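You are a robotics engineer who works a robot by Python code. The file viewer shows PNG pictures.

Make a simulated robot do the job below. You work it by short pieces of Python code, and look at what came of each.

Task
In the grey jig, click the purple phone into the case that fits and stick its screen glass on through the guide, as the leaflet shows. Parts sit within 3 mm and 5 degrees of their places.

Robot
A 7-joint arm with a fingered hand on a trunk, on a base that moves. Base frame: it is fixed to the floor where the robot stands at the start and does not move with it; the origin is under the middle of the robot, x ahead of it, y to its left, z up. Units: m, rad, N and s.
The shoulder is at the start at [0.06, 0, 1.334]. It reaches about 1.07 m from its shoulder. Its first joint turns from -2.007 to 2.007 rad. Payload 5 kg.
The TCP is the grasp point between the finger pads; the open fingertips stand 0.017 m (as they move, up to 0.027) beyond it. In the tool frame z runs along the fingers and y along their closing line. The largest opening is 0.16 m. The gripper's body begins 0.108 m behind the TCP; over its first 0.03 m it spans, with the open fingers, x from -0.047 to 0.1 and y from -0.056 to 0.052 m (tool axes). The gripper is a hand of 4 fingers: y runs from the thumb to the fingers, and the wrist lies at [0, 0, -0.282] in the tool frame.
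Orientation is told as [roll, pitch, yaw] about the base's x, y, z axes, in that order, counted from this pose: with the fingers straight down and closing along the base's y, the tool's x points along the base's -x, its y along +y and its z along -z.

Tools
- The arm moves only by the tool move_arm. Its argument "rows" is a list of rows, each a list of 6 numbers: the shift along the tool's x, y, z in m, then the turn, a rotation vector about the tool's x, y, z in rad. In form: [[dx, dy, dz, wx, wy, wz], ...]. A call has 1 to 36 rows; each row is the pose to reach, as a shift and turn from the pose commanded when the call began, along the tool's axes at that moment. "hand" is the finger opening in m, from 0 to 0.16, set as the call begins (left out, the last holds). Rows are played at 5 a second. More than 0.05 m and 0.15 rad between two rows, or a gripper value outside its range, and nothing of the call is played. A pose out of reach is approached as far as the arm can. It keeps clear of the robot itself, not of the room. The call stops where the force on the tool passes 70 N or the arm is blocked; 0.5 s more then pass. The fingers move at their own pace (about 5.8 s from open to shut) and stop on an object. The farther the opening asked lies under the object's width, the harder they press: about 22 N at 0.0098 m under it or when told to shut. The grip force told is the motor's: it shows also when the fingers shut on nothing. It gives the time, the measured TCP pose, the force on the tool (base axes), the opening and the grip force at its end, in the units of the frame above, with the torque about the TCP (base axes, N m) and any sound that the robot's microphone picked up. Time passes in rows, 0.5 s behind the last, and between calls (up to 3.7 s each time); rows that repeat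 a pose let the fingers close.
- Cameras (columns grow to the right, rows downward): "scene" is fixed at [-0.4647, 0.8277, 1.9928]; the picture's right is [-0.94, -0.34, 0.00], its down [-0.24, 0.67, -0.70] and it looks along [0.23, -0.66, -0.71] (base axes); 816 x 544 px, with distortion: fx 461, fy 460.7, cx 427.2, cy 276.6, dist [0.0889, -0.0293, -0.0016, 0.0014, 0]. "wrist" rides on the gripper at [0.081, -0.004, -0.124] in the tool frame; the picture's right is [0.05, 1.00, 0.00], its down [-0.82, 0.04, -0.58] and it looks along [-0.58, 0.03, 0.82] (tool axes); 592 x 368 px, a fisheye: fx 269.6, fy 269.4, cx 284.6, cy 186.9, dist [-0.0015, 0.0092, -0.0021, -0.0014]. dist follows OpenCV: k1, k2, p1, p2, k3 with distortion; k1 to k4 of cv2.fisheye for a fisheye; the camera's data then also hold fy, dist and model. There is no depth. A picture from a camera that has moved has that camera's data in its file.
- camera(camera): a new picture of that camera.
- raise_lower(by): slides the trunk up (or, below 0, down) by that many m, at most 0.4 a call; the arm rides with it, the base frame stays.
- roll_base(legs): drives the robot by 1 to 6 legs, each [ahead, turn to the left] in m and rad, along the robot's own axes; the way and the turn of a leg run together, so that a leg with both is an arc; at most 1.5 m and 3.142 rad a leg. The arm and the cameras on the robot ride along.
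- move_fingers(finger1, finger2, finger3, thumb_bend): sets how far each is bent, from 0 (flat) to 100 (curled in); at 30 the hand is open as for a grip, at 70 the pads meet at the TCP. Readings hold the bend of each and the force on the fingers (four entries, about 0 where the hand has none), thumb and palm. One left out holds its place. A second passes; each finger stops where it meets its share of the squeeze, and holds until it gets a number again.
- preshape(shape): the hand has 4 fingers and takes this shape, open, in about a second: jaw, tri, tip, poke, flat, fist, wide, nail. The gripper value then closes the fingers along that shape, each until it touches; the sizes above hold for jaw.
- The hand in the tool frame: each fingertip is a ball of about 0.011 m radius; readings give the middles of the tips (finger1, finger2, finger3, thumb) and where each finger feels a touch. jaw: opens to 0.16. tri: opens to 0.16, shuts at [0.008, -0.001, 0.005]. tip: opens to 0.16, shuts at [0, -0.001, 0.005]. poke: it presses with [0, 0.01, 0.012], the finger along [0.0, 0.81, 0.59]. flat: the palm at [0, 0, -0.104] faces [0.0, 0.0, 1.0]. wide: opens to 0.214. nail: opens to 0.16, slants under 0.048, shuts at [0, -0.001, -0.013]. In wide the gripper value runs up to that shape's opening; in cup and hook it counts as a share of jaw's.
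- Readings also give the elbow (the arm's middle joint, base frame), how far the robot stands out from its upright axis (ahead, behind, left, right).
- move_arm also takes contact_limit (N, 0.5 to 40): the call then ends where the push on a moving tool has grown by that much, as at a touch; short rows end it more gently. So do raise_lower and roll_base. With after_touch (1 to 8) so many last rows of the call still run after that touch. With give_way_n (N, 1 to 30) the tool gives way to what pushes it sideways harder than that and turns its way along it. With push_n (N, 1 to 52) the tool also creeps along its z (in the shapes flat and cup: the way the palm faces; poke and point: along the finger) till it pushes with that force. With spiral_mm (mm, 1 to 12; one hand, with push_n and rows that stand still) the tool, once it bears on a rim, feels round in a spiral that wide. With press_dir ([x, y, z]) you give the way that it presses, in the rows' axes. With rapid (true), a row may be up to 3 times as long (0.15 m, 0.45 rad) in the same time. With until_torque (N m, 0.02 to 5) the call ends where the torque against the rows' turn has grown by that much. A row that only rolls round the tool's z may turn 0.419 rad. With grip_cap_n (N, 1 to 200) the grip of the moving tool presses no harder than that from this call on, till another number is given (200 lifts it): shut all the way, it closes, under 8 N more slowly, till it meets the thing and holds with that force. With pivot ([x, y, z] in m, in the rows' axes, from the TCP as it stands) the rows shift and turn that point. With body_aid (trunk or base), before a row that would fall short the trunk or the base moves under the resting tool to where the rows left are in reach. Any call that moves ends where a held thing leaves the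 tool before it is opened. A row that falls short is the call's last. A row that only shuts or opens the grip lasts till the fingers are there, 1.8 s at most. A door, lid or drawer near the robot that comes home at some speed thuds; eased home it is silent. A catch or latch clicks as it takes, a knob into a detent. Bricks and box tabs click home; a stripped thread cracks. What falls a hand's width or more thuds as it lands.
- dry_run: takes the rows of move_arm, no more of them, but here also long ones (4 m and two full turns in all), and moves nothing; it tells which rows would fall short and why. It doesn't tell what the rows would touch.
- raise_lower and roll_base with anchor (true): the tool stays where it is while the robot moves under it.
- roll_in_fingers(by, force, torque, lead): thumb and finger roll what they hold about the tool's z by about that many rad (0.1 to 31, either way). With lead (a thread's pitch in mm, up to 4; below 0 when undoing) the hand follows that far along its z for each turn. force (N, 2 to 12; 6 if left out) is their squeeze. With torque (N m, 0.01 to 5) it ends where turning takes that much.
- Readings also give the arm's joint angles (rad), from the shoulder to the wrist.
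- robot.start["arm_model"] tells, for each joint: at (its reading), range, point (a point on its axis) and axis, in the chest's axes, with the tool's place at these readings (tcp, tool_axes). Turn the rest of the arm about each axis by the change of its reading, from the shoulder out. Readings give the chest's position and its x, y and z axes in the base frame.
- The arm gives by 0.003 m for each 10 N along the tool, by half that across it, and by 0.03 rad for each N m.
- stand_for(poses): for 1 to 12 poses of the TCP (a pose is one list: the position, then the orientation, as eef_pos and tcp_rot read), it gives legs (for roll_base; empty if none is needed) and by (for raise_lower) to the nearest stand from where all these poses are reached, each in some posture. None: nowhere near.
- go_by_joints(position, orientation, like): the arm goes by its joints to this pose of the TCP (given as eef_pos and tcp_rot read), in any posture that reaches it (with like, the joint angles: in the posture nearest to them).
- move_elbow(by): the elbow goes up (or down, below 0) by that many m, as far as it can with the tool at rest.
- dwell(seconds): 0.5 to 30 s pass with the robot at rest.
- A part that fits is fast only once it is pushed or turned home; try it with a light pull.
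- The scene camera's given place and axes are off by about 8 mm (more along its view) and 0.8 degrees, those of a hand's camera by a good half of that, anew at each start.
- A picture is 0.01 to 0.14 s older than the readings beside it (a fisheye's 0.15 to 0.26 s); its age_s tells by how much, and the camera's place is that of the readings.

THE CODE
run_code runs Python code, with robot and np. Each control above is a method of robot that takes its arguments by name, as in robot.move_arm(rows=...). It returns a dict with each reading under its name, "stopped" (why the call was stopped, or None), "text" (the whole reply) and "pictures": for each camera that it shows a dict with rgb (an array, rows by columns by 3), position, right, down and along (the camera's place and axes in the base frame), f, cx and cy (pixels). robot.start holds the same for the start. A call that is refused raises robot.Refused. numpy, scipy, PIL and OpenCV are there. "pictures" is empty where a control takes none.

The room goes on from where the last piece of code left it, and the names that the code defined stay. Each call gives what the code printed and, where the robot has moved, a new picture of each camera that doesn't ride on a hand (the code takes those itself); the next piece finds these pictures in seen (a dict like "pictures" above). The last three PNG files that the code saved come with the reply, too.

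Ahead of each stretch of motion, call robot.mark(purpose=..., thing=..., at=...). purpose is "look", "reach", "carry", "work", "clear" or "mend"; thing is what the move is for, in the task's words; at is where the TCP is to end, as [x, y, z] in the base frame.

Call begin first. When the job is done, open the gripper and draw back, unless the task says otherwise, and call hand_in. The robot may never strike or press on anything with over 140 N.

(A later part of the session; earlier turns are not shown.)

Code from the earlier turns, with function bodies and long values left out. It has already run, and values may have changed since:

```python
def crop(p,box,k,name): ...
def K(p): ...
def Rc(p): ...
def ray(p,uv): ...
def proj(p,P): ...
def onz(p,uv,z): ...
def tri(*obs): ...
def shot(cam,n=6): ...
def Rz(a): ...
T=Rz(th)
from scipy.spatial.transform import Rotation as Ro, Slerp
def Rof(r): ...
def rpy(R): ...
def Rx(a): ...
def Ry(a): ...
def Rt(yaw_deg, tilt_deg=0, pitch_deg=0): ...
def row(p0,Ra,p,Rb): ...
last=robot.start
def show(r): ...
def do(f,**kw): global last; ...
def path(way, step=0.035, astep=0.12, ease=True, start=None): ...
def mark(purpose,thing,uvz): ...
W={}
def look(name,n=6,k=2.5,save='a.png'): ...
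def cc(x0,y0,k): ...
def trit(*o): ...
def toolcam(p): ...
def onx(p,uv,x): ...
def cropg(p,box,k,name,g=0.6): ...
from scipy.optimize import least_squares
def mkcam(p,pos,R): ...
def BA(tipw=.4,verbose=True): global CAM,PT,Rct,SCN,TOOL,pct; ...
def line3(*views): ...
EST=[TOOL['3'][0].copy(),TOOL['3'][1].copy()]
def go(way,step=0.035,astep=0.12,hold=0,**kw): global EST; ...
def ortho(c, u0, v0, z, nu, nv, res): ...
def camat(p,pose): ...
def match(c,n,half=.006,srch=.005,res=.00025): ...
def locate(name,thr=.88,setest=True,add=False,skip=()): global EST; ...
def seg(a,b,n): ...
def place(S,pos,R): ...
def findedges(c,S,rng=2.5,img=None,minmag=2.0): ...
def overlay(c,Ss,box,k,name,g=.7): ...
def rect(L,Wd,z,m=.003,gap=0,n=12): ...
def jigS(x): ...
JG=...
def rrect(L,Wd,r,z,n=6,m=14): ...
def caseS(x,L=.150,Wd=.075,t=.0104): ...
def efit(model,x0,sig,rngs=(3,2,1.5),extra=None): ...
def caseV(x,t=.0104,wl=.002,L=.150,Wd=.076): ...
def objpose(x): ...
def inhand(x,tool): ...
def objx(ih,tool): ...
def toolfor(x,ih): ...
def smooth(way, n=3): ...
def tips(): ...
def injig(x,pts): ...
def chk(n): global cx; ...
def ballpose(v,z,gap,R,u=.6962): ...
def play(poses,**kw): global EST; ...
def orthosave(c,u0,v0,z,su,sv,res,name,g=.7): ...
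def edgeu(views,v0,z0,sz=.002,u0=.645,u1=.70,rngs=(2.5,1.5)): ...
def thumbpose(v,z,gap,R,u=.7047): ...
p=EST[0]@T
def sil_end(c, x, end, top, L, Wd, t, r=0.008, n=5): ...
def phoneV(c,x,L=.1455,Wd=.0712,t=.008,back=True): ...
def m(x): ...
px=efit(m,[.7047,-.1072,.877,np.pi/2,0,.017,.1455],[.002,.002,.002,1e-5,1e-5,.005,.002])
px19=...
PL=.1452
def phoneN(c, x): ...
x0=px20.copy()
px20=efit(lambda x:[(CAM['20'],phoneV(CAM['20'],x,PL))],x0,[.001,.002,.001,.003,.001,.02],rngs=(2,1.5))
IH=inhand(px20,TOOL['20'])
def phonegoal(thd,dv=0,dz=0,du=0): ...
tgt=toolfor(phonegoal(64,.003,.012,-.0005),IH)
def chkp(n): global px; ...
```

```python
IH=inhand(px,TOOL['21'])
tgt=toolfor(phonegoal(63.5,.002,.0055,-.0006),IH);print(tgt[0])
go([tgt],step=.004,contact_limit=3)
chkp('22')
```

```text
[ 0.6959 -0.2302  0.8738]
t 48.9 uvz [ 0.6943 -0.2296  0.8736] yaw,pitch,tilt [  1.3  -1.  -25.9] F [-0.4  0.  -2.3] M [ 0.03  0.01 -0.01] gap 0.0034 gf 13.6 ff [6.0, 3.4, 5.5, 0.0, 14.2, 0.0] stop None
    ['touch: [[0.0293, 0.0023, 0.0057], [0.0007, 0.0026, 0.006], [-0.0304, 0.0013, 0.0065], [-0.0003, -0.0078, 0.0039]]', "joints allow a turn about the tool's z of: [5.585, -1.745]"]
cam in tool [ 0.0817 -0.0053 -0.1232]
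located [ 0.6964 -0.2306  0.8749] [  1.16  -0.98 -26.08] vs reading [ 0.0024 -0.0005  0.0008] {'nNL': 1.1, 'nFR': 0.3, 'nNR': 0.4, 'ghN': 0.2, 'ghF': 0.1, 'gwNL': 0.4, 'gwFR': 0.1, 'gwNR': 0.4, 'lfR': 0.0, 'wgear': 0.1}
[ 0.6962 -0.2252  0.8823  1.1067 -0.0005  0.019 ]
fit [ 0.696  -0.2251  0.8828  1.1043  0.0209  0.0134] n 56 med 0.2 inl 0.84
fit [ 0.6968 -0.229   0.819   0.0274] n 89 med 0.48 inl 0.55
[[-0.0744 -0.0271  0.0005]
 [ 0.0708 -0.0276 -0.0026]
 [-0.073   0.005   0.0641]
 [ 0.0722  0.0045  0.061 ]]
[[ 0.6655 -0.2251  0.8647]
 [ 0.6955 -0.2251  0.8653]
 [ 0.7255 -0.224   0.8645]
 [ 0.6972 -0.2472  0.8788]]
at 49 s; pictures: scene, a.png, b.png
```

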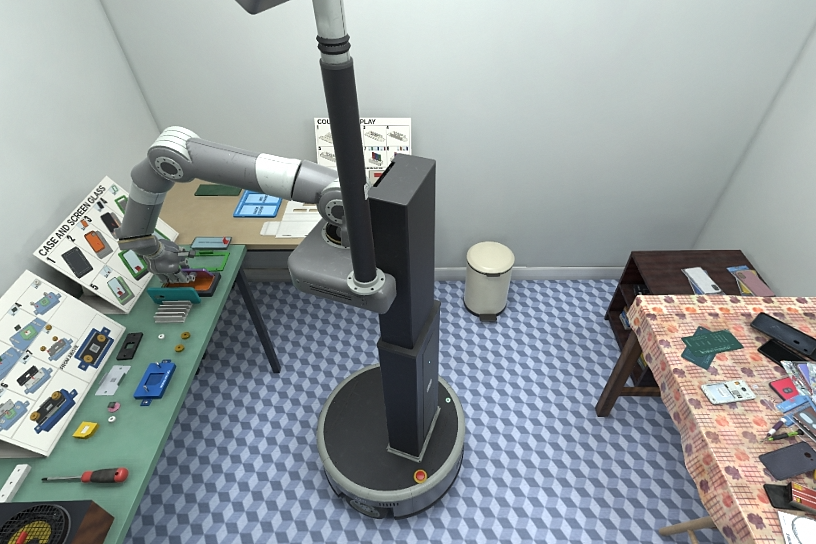

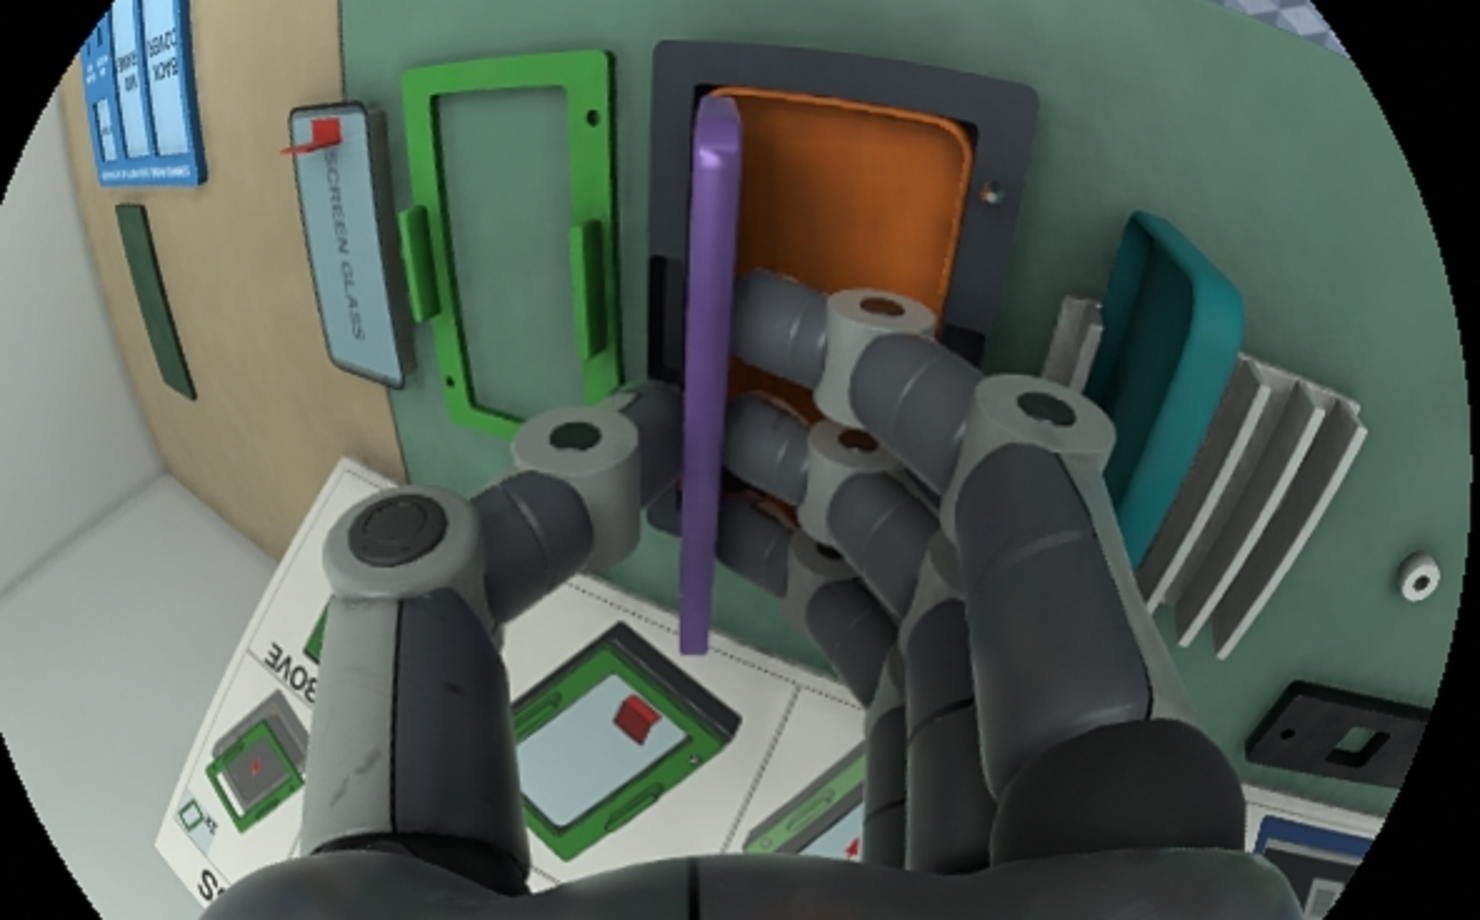

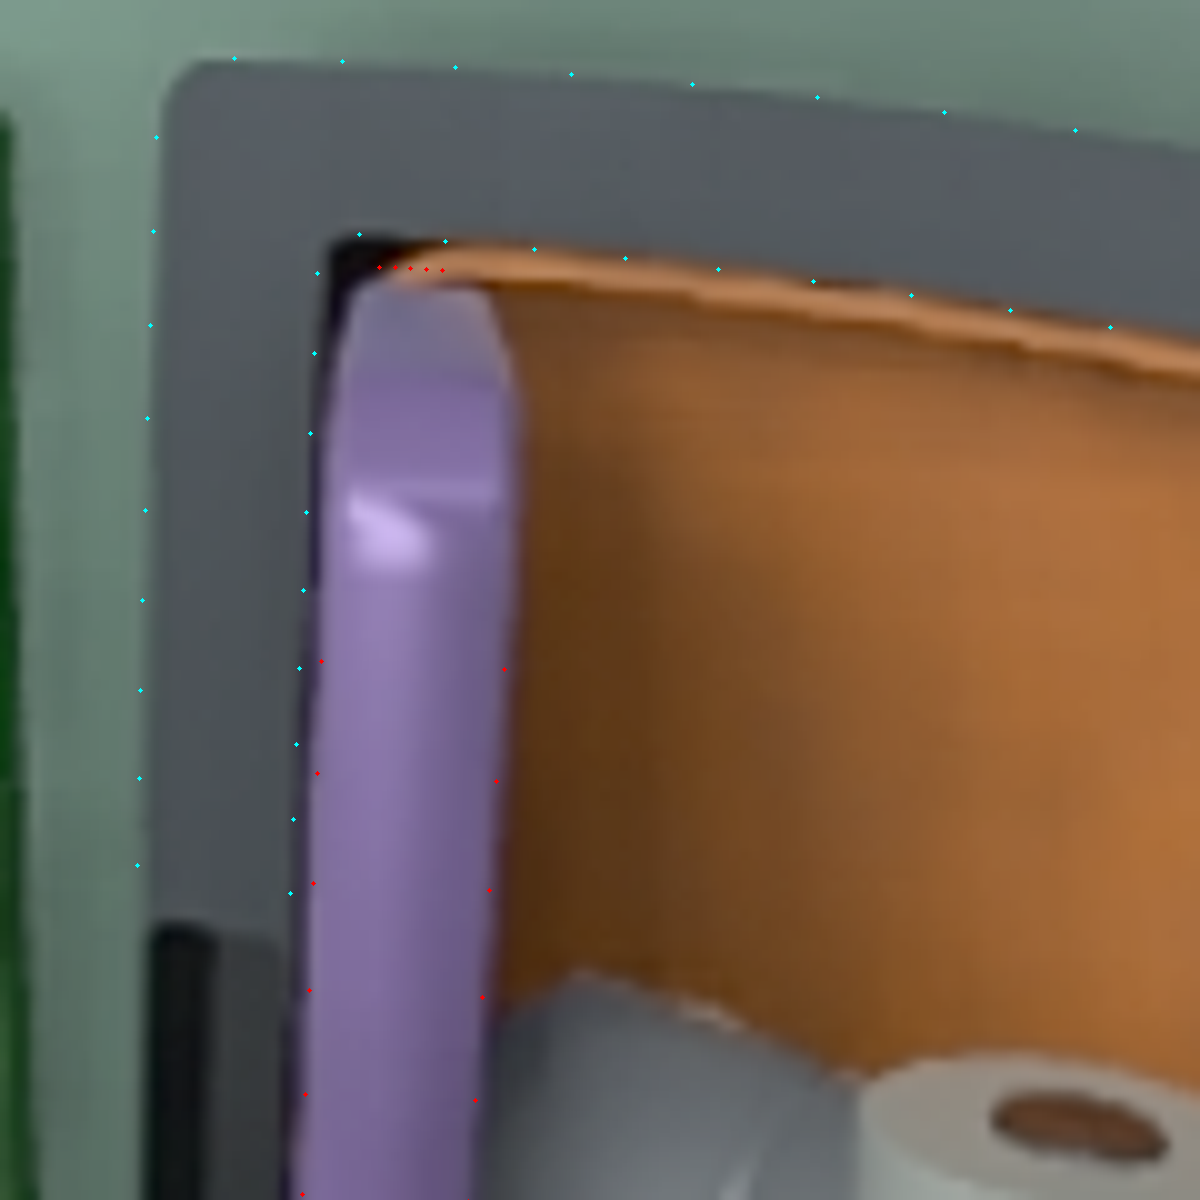

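```python
p=EST[0]@T
go([(p+[-.0002,-.0005,-.005],EST[1]),(p+[-.0002,-.0012,-.0085],EST[1])],step=.0025,contact_limit=3.5,hold=0)
def chkp(n):
    global px
    look(n,save='a.png');c=locate(n)
    x0=objx(IH,TOOL[n]);print(x0)
    px=efit(lambda x:[(c,np.delete(phoneV(c,x,PL),range(29,34),0))],x0,[.0005,.002,.0005,.02,.02,.02],rngs=(4,2,1.5))
    overlay(c,[phoneV(c,px,PL),jigS(JG)],(245,10,365,130),10,'b.png')
    print(injig(px,[[-PL/2,-.0712,0],[PL/2,-.0712,0],[-PL/2,0,0],[PL/2,0,0]]));print(tips())
chkp('23')
```

```text
t 50.5 uvz [ 0.6935 -0.2318  0.8671] yaw,pitch,tilt [  1.4  -1.1 -26.1] F [ 0.2  0.  -1. ] M [ 0.01 -0.03  0.03] gap 0.0038 gf 14.2 ff [6.1, 3.6, 5.5, 0.0, 14.7, 0.0] stop stopped in row 5: the force on the tool changed by as much as was asked; the commanded pose now lies on the row's line, as far along as the tool got
    ['touch: [[0.0298, 0.0015, 0.0053], [0.0002, 0.0028, 0.0058], [-0.0302, 0.0014, 0.0059], [-0.0002, -0.0068, 0.0043]]', "joints allow a turn about the tool's z of: [5.585, -1.745]", "stopped in row 5: the force on the tool changed by as much as was asked; the commanded pose now lies on the row's line, as far along as the tool got"]
cam in tool [ 0.0799 -0.0029 -0.1235]
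located [ 0.6956 -0.2307  0.8674] [  1.19  -0.99 -26.16] vs reading [0.0017 0.0005 0.0003] {'nFR': 3.4, 'nNR': 0.4, 'ghN': 0.1, 'ghF': 0.2, 'gwNL': 0.7, 'gwFR': 0.2, 'gwNR': 0.3, 'lfR': 0.2, 'wgear': 0.1}
[ 0.6955 -0.2252  0.8748  1.1054 -0.0004  0.0195]
fit [ 0.6955 -0.2248  0.8753  1.1063  0.0142  0.0178] n 51 med 0.38 inl 0.71
[[-0.0744 -0.027  -0.0076]
 [ 0.0708 -0.0268 -0.0096]
 [-0.0735  0.0049  0.0561]
 [ 0.0717  0.0051  0.054 ]]
[[ 0.6647 -0.2252  0.8572]
 [ 0.6948 -0.2252  0.8578]
 [ 0.7247 -0.2241  0.8571]
 [ 0.6964 -0.2473  0.8713]]
at 51 s; pictures: scene, a.png, b.png
```

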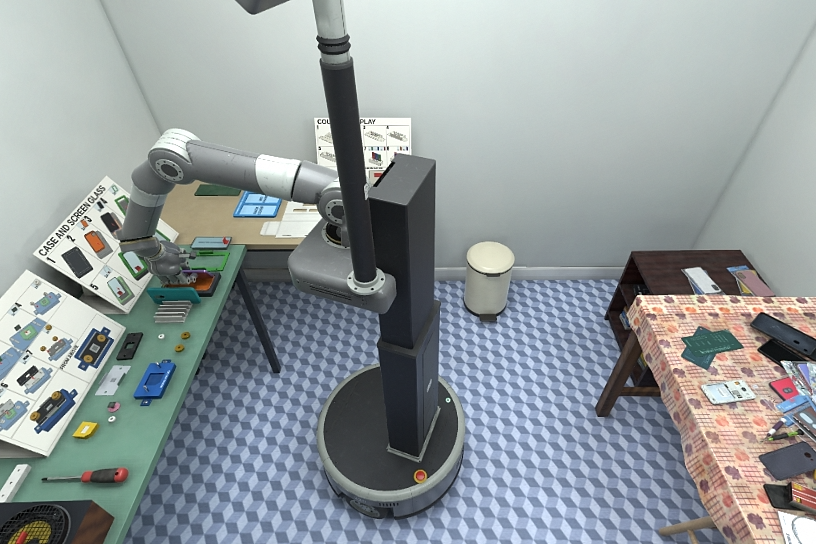

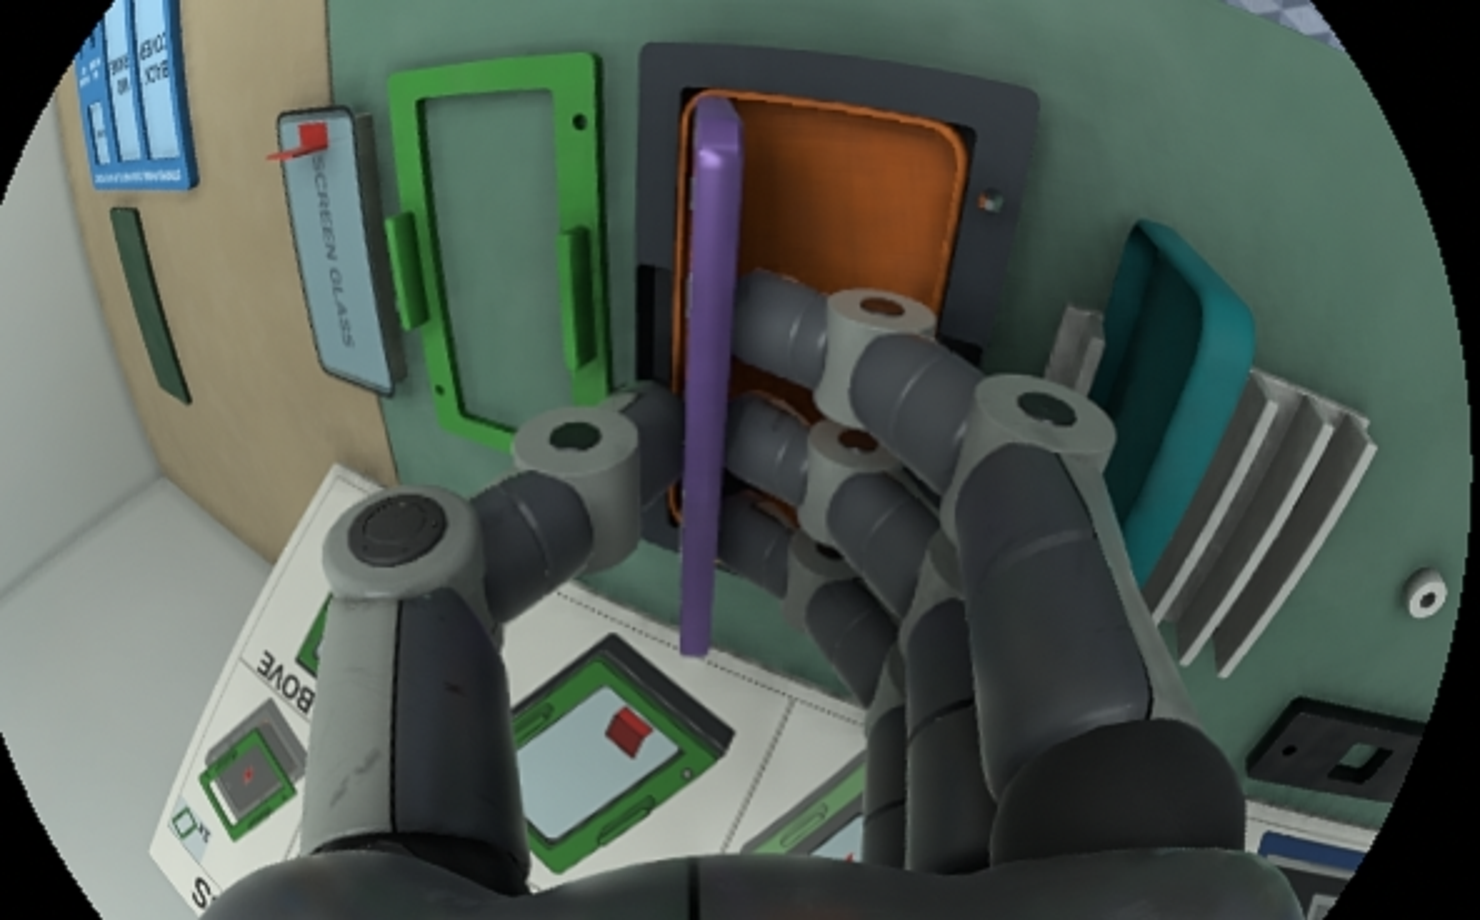

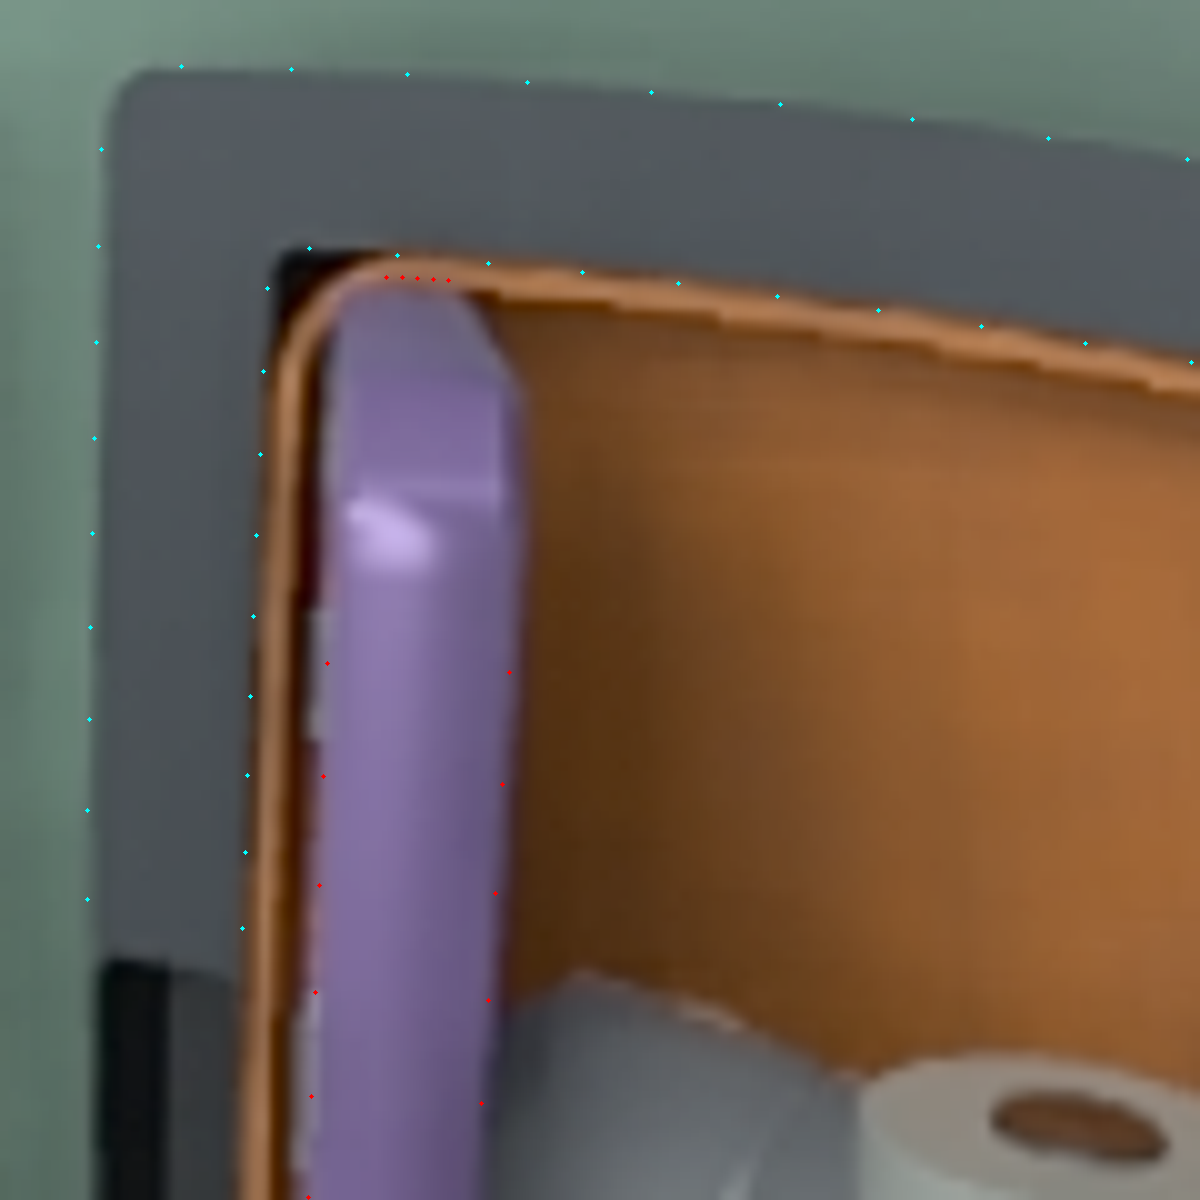

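```python
pA,RA=ballpose(-.2105,.8625,.04,Rt(1,-17,0),u=.6953); p=EST[0]@T; print(p,pA)
sl=Slerp([0,1],Ro.from_matrix([EST[1],RA]))
mark('carry','the purple phone',ballpose(-.182,.8315,.10,Rt(1,-4,0))[0])
play([(p+(pA-p)*t,sl(t**1.3).as_matrix()) for t in (.03,.15,.30,.45,.60,.75,.89,1)],hand=.04)
look('24');locate('24');print(tips())
cropg(W['24'],(225,10,405,270),5,'b.png',.8)
```

```text
[ 0.6956 -0.2307  0.8674] [ 0.6958 -0.2379  0.8772]
t 52.4 uvz [ 0.6951 -0.2374  0.8776] yaw,pitch,tilt [  1.1  -0.5 -16.7] F [ 0.7  0.4 -0.3] M [-0.01  0.    0.03] gap 0.0403 gf 0.1 ff [0.1, 0.2, 0.1, 0.0, 0.0, 0.1] stop None
    ["joints allow a turn about the tool's z of: [5.76, -1.571]"]
cam in tool [ 0.0801 -0.0046 -0.1229]
located [ 0.6961 -0.2373  0.8771] [  1.1   -0.35 -17.48] vs reading [ 0.0006  0.0003 -0.0006] {'pFR': 0.5, 'nFR': 0.2, 'nNR': 0.7, 'ghN': 0.4, 'ghF': 0.5, 'gwNL': 0.7, 'gwFR': 0.2, 'gwNR': 0.0, 'lfR': 0.2}
[[ 0.6658 -0.2098  0.8616]
 [ 0.6954 -0.2099  0.8625]
 [ 0.7262 -0.2091  0.861 ]
 [ 0.6966 -0.2707  0.883 ]]
at 52 s; pictures: scene, a.png, b.png
```

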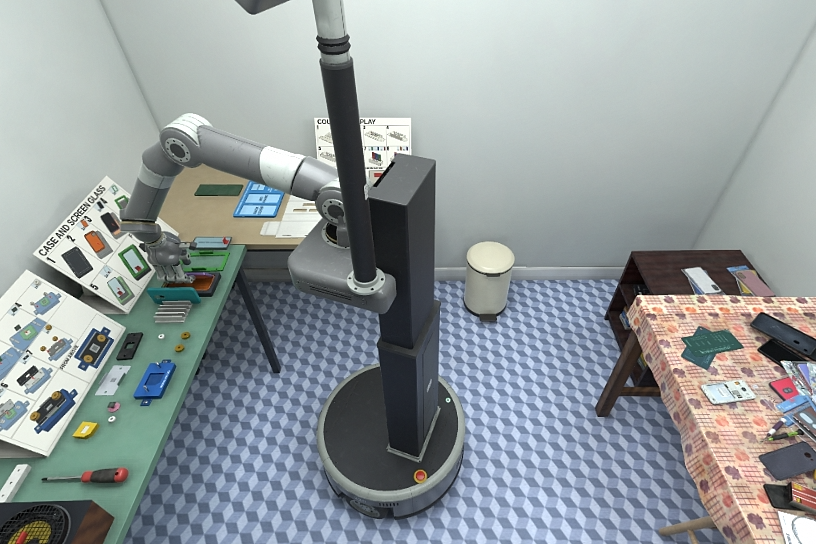

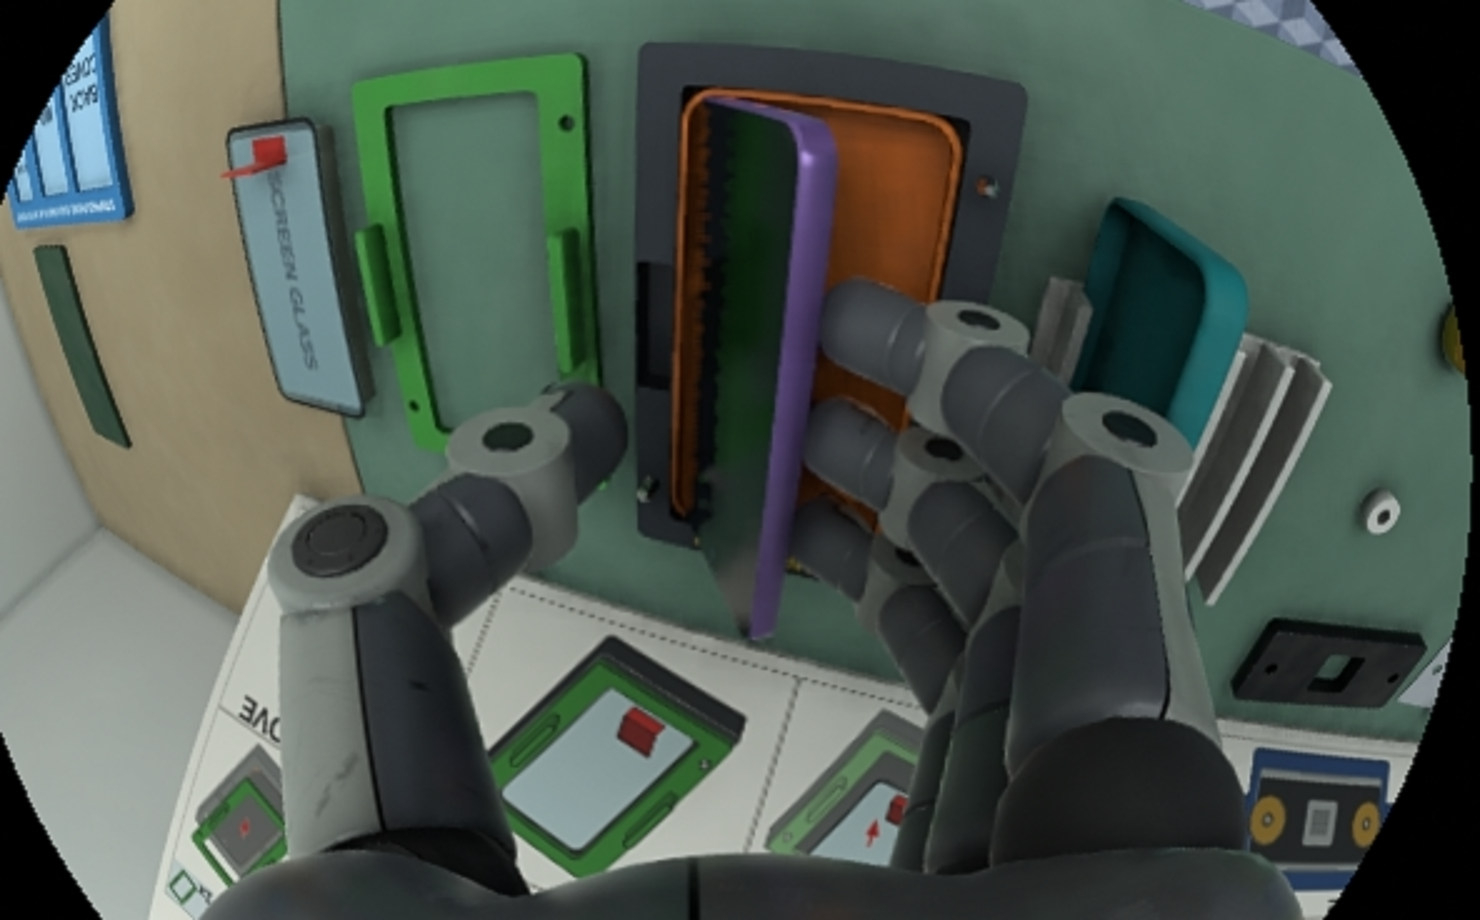

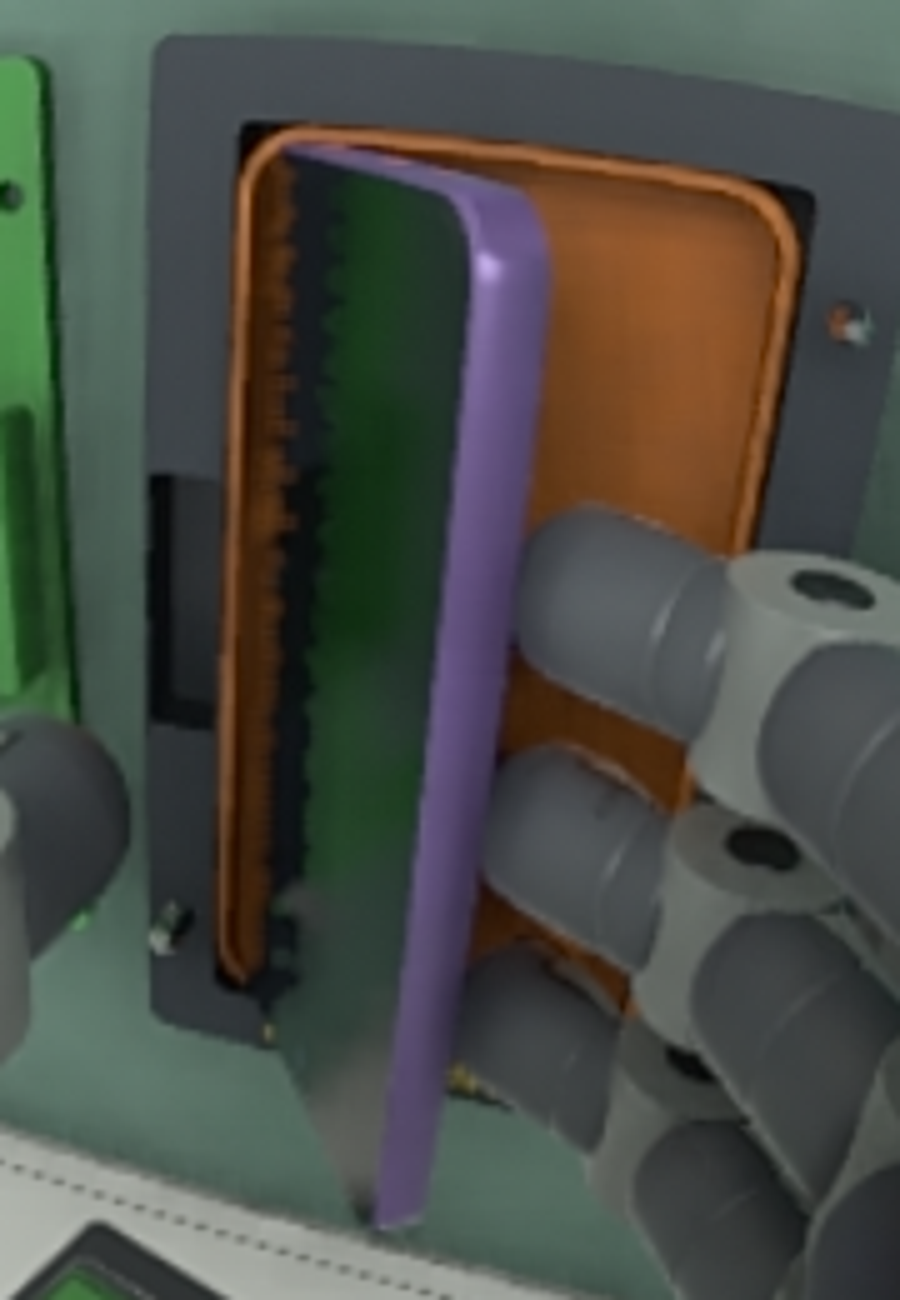

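```python
ps=[]
for i in range(1,12):
    t=i/11; g=min(.1,.04+.0276*.2*i)
    ps.append(ballpose(-.2099+.0162*t,.8625-.003*t-.0095*t*t,g,Rt(1.1-.3*t,-17.3+12.8*t,-.2),u=.6957))
for v,z in [(-.1917,.847),(-.1898,.8435),(-.188,.840),(-.1866,.8365),(-.1856,.8338),(-.185,.832)]:
    ps.append(ballpose(v,z,.1,Rt(.8,-4,-.2),u=.6957))
play(ps,hand=.10)
look('25');locate('25');print(tips())
cropg(W['25'],(215,5,415,270),5,'b.png',.8)
```

```text
t 56.1 uvz [ 0.6959 -0.2445  0.8425] yaw,pitch,tilt [ 0.6  0.2 -3. ] F [-0.6  1.3  0. ] M [-0.   -0.03  0.  ] gap 0.0984 gf 0.1 ff [0.1, 0.1, 0.2, 0.0, 0.0, 0.0] stop None
    ["joints allow a turn about the tool's z of: [5.76, -1.222]"]
cam in tool [ 0.0819 -0.004  -0.122 ]
located [ 0.6968 -0.246   0.8437] [ 0.58  0.19 -3.14] vs reading [ 0.0014 -0.0016  0.0016] {'nFR': 0.1, 'nNR': 0.3, 'ghN': 0.2, 'ghF': 0.1, 'gwNL': 0.3, 'gwFL': 0.4, 'gwNR': 0.2, 'lfR': 0.4, 'gear': 0.2, 'wgear': 0.4}
[[ 0.6658 -0.1866  0.8342]
 [ 0.6961 -0.1863  0.8332]
 [ 0.7267 -0.1847  0.8332]
 [ 0.6972 -0.3078  0.8433]]
at 56 s; pictures: scene, a.png, b.png
```

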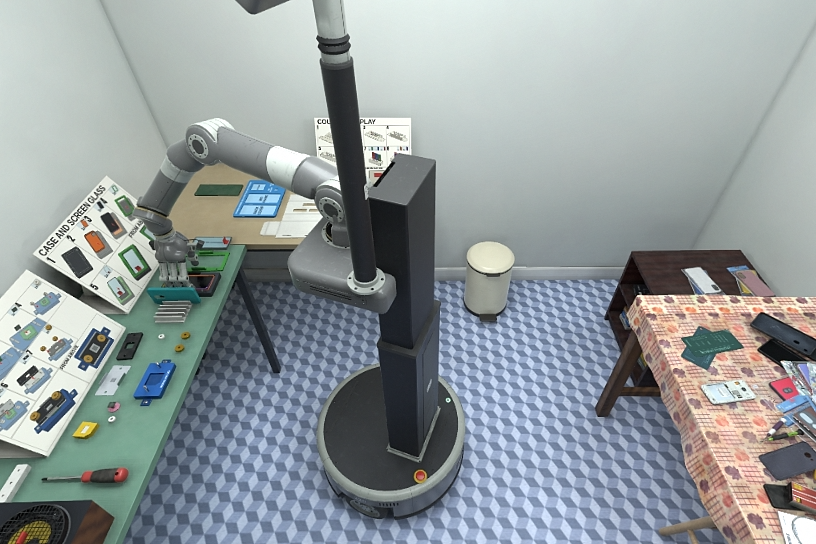

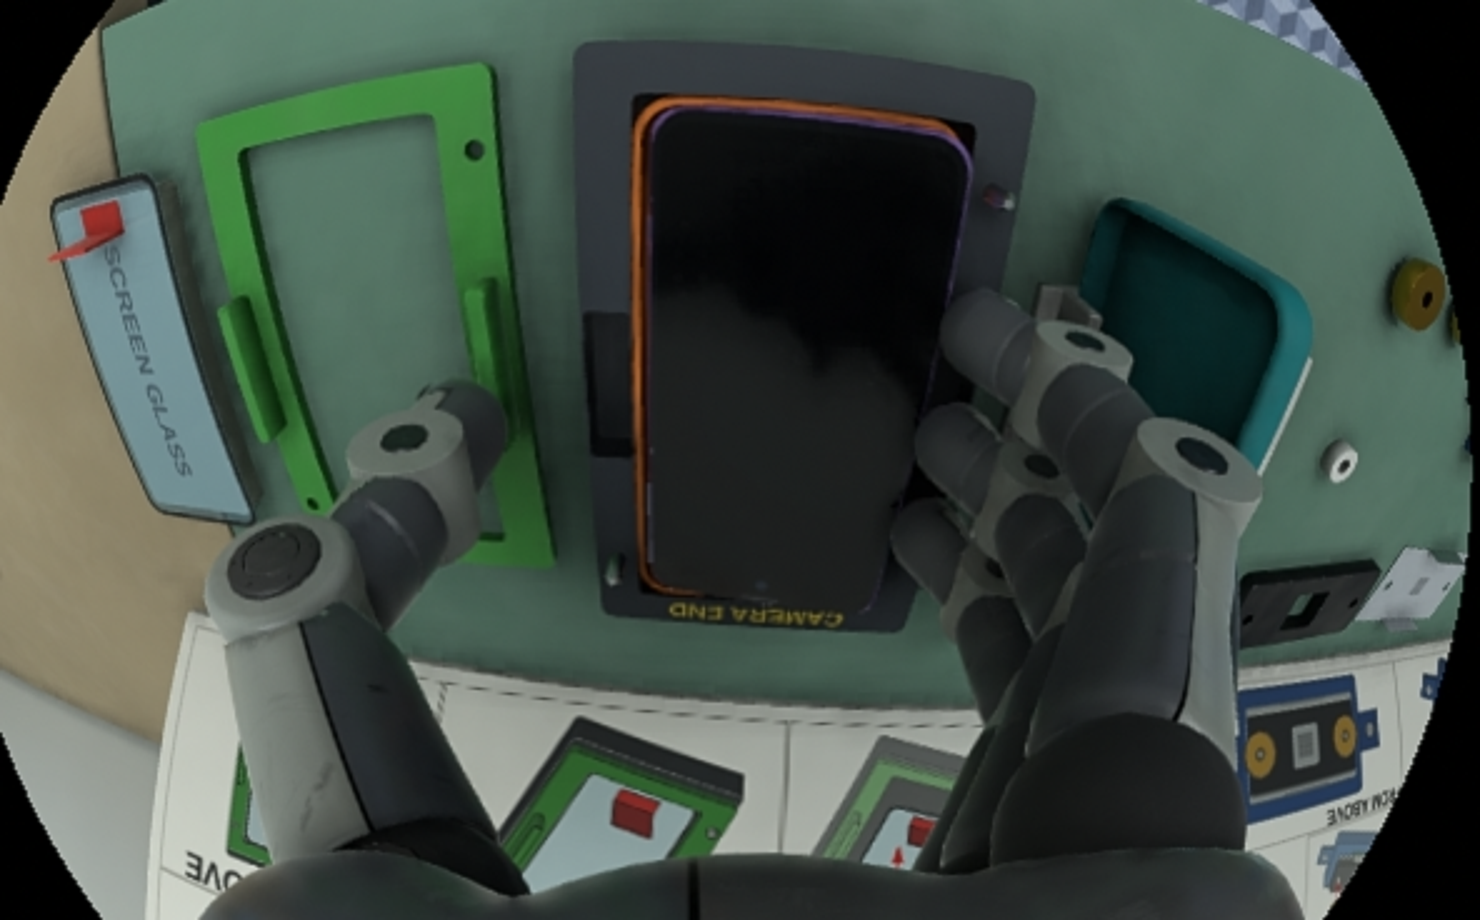

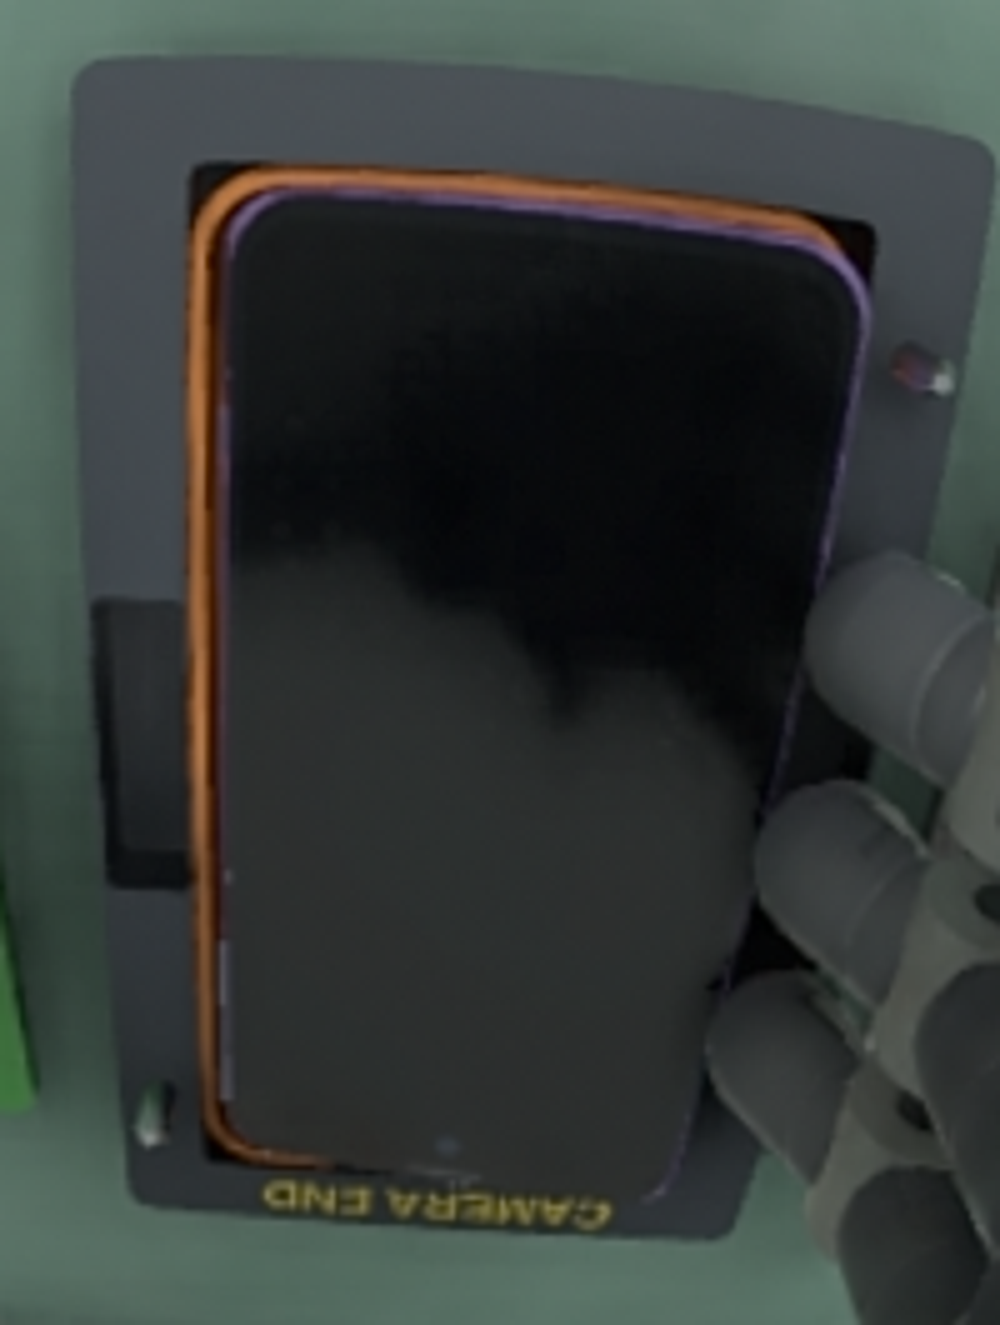

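```python
c=CAM['25']
def jigO(x): return place(rect(JG[6],JG[7],0,.006,gap=.024),x[:3],Rz(x[3]))
j=efit(lambda x:[(c,jigO(x))],JG[:4],[.002,.002,.002,.01])
def scr(x,ins=.001): return place(rect(PL-2*ins,.0712-2*ins,0,.012,n=14),x[:3],Rz(x[5])@Ry(x[4])@Rx(x[3]))
P25=cc(215,5,5)
def lines_fit(c,pts,x0,sig,dims):
    # pts: list of (side, uv); side in N,F,L,R
    def f(x):
        p,R=objpose(x); r=list((x-x0)/sig)
        for sd,uv in pts:
            d=R.T@ray(c,uv)[0]; o=R.T@(c['position']-p); q=o-d*o[2]/d[2]
            r.append({'N':q[0]+dims[0]/2,'F':q[0]-dims[0]/2,'L':q[1]-dims[1]/2,'R':q[1]+dims[1]/2}[sd]/.0002)
        return r
    s_=least_squares(f,x0,x_scale=sig);print(s_.x,np.round(s_.fun[6:],1));return s_.x
pts=[('N',P25(320,193)),('N',P25(550,208)),('N',P25(770,238)),('L',P25(860,350)),('L',P25(830,540)),('L',P25(785,750)),('L',P25(692,1130)),('R',P25(229,290)),('R',P25(222,500)),('R',P25(225,900)),('F',P25(460,1180))]
x=lines_fit(c,pts,np.array([.696,-.229,.825,.13,0,.017]),np.array([.002,.002,.003,.05,.005,.01]),(PL-.001,.0702))
print(injig(x,[[0,-.0356,-.008],[0,.0356,-.008],[0,.0356,0],[0,-.0356,0]]))
cropg(W['25'],(240,20,410,140),8,'a.png',.5)
cropg(W['25'],(235,160,395,260),8,'b.png',.5)
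```

```text
fit [ 0.6965 -0.2298  0.8203  0.0183] n 55 med 0.13 inl 0.96
[ 0.6958 -0.2285  0.8248  0.0983  0.0067  0.0227] [ 0.3 -0.1  1.2 -1.   1.1  0.3  2.4  1.9 -1.8 -3.  -1.4]
[[-0.0006 -0.0334 -0.0069]
 [-0.001   0.0375  0.0001]
 [-0.0009  0.0367  0.008 ]
 [-0.0005 -0.0342  0.001 ]]
at 56 s; pictures: a.png, b.png
```

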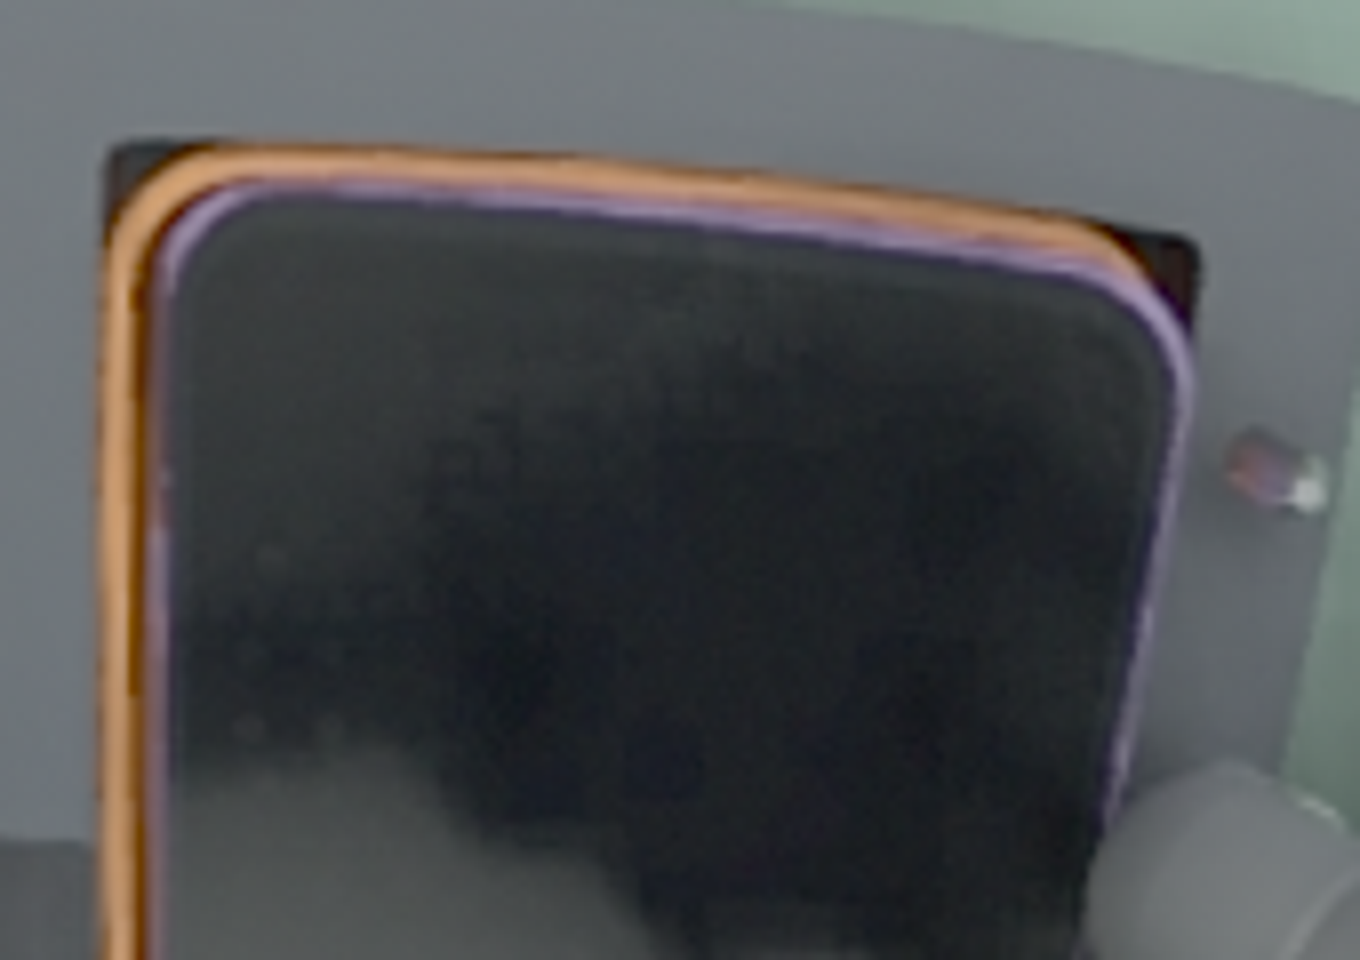

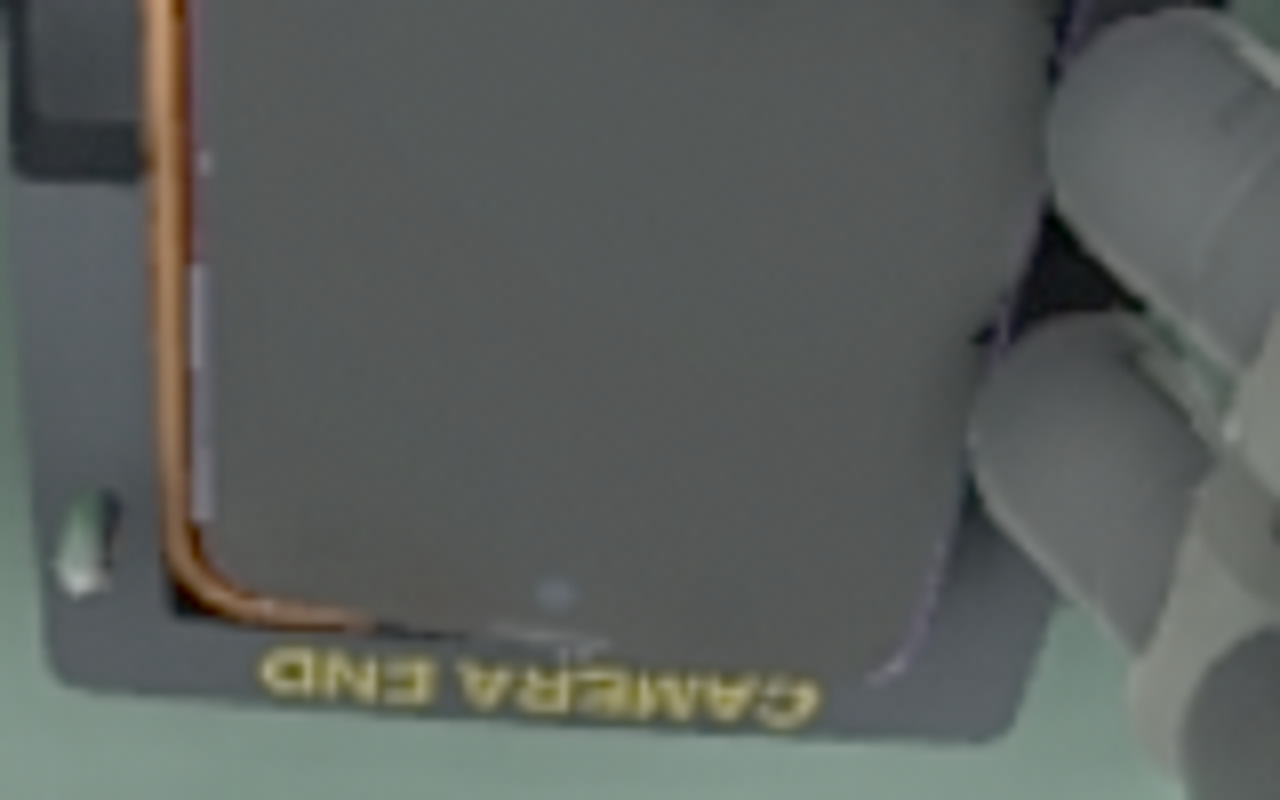

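```python
p=EST[0]@T;R=Rt(.5,-3.2,0)
mark('work','the purple phone',p+[0,-.0022,-.003])
go([(p+[0,.002,-.0012],R),(p+[0,.002,-.0028],R),(p+[0,-.0022,-.003],R)],step=.0016,contact_limit=5)
look('26');locate('26');print(tips())
cropg(W['26'],(215,5,415,270),5,'b.png',.6)
```

```text
t 58.0 uvz [ 0.6943 -0.2467  0.8403] yaw,pitch,tilt [ 0.6 -0.1 -3. ] F [0.1 0.7 3.5] M [0.2  0.1  0.01] gap 0.1004 gf 0.2 ff [3.4, 0.1, 0.0, 0.1, 0.0, 0.1] stop None
    ['touch: [[0.0319, 0.0648, 0.0171], -, -, -]', "joints allow a turn about the tool's z of: [5.76, -1.222]"]
cam in tool [ 0.0793 -0.0036 -0.123 ]
located [ 0.6964 -0.2465  0.8401] [ 0.57 -0.21 -3.09] vs reading [ 0.0013 -0.     -0.0003] {'nFR': 0.2, 'nNR': 0.4, 'ghF': 0.2, 'gwNL': 0.3, 'gwFL': 0.5, 'gwNR': 0.4, 'lfR': 0.4, 'gear': 0.1, 'wgear': 0.4}
[[ 0.6657 -0.1854  0.831 ]
 [ 0.6961 -0.1864  0.8296]
 [ 0.7259 -0.1855  0.83  ]
 [ 0.6968 -0.3083  0.8396]]
at 58 s; pictures: scene, a.png, b.png
```

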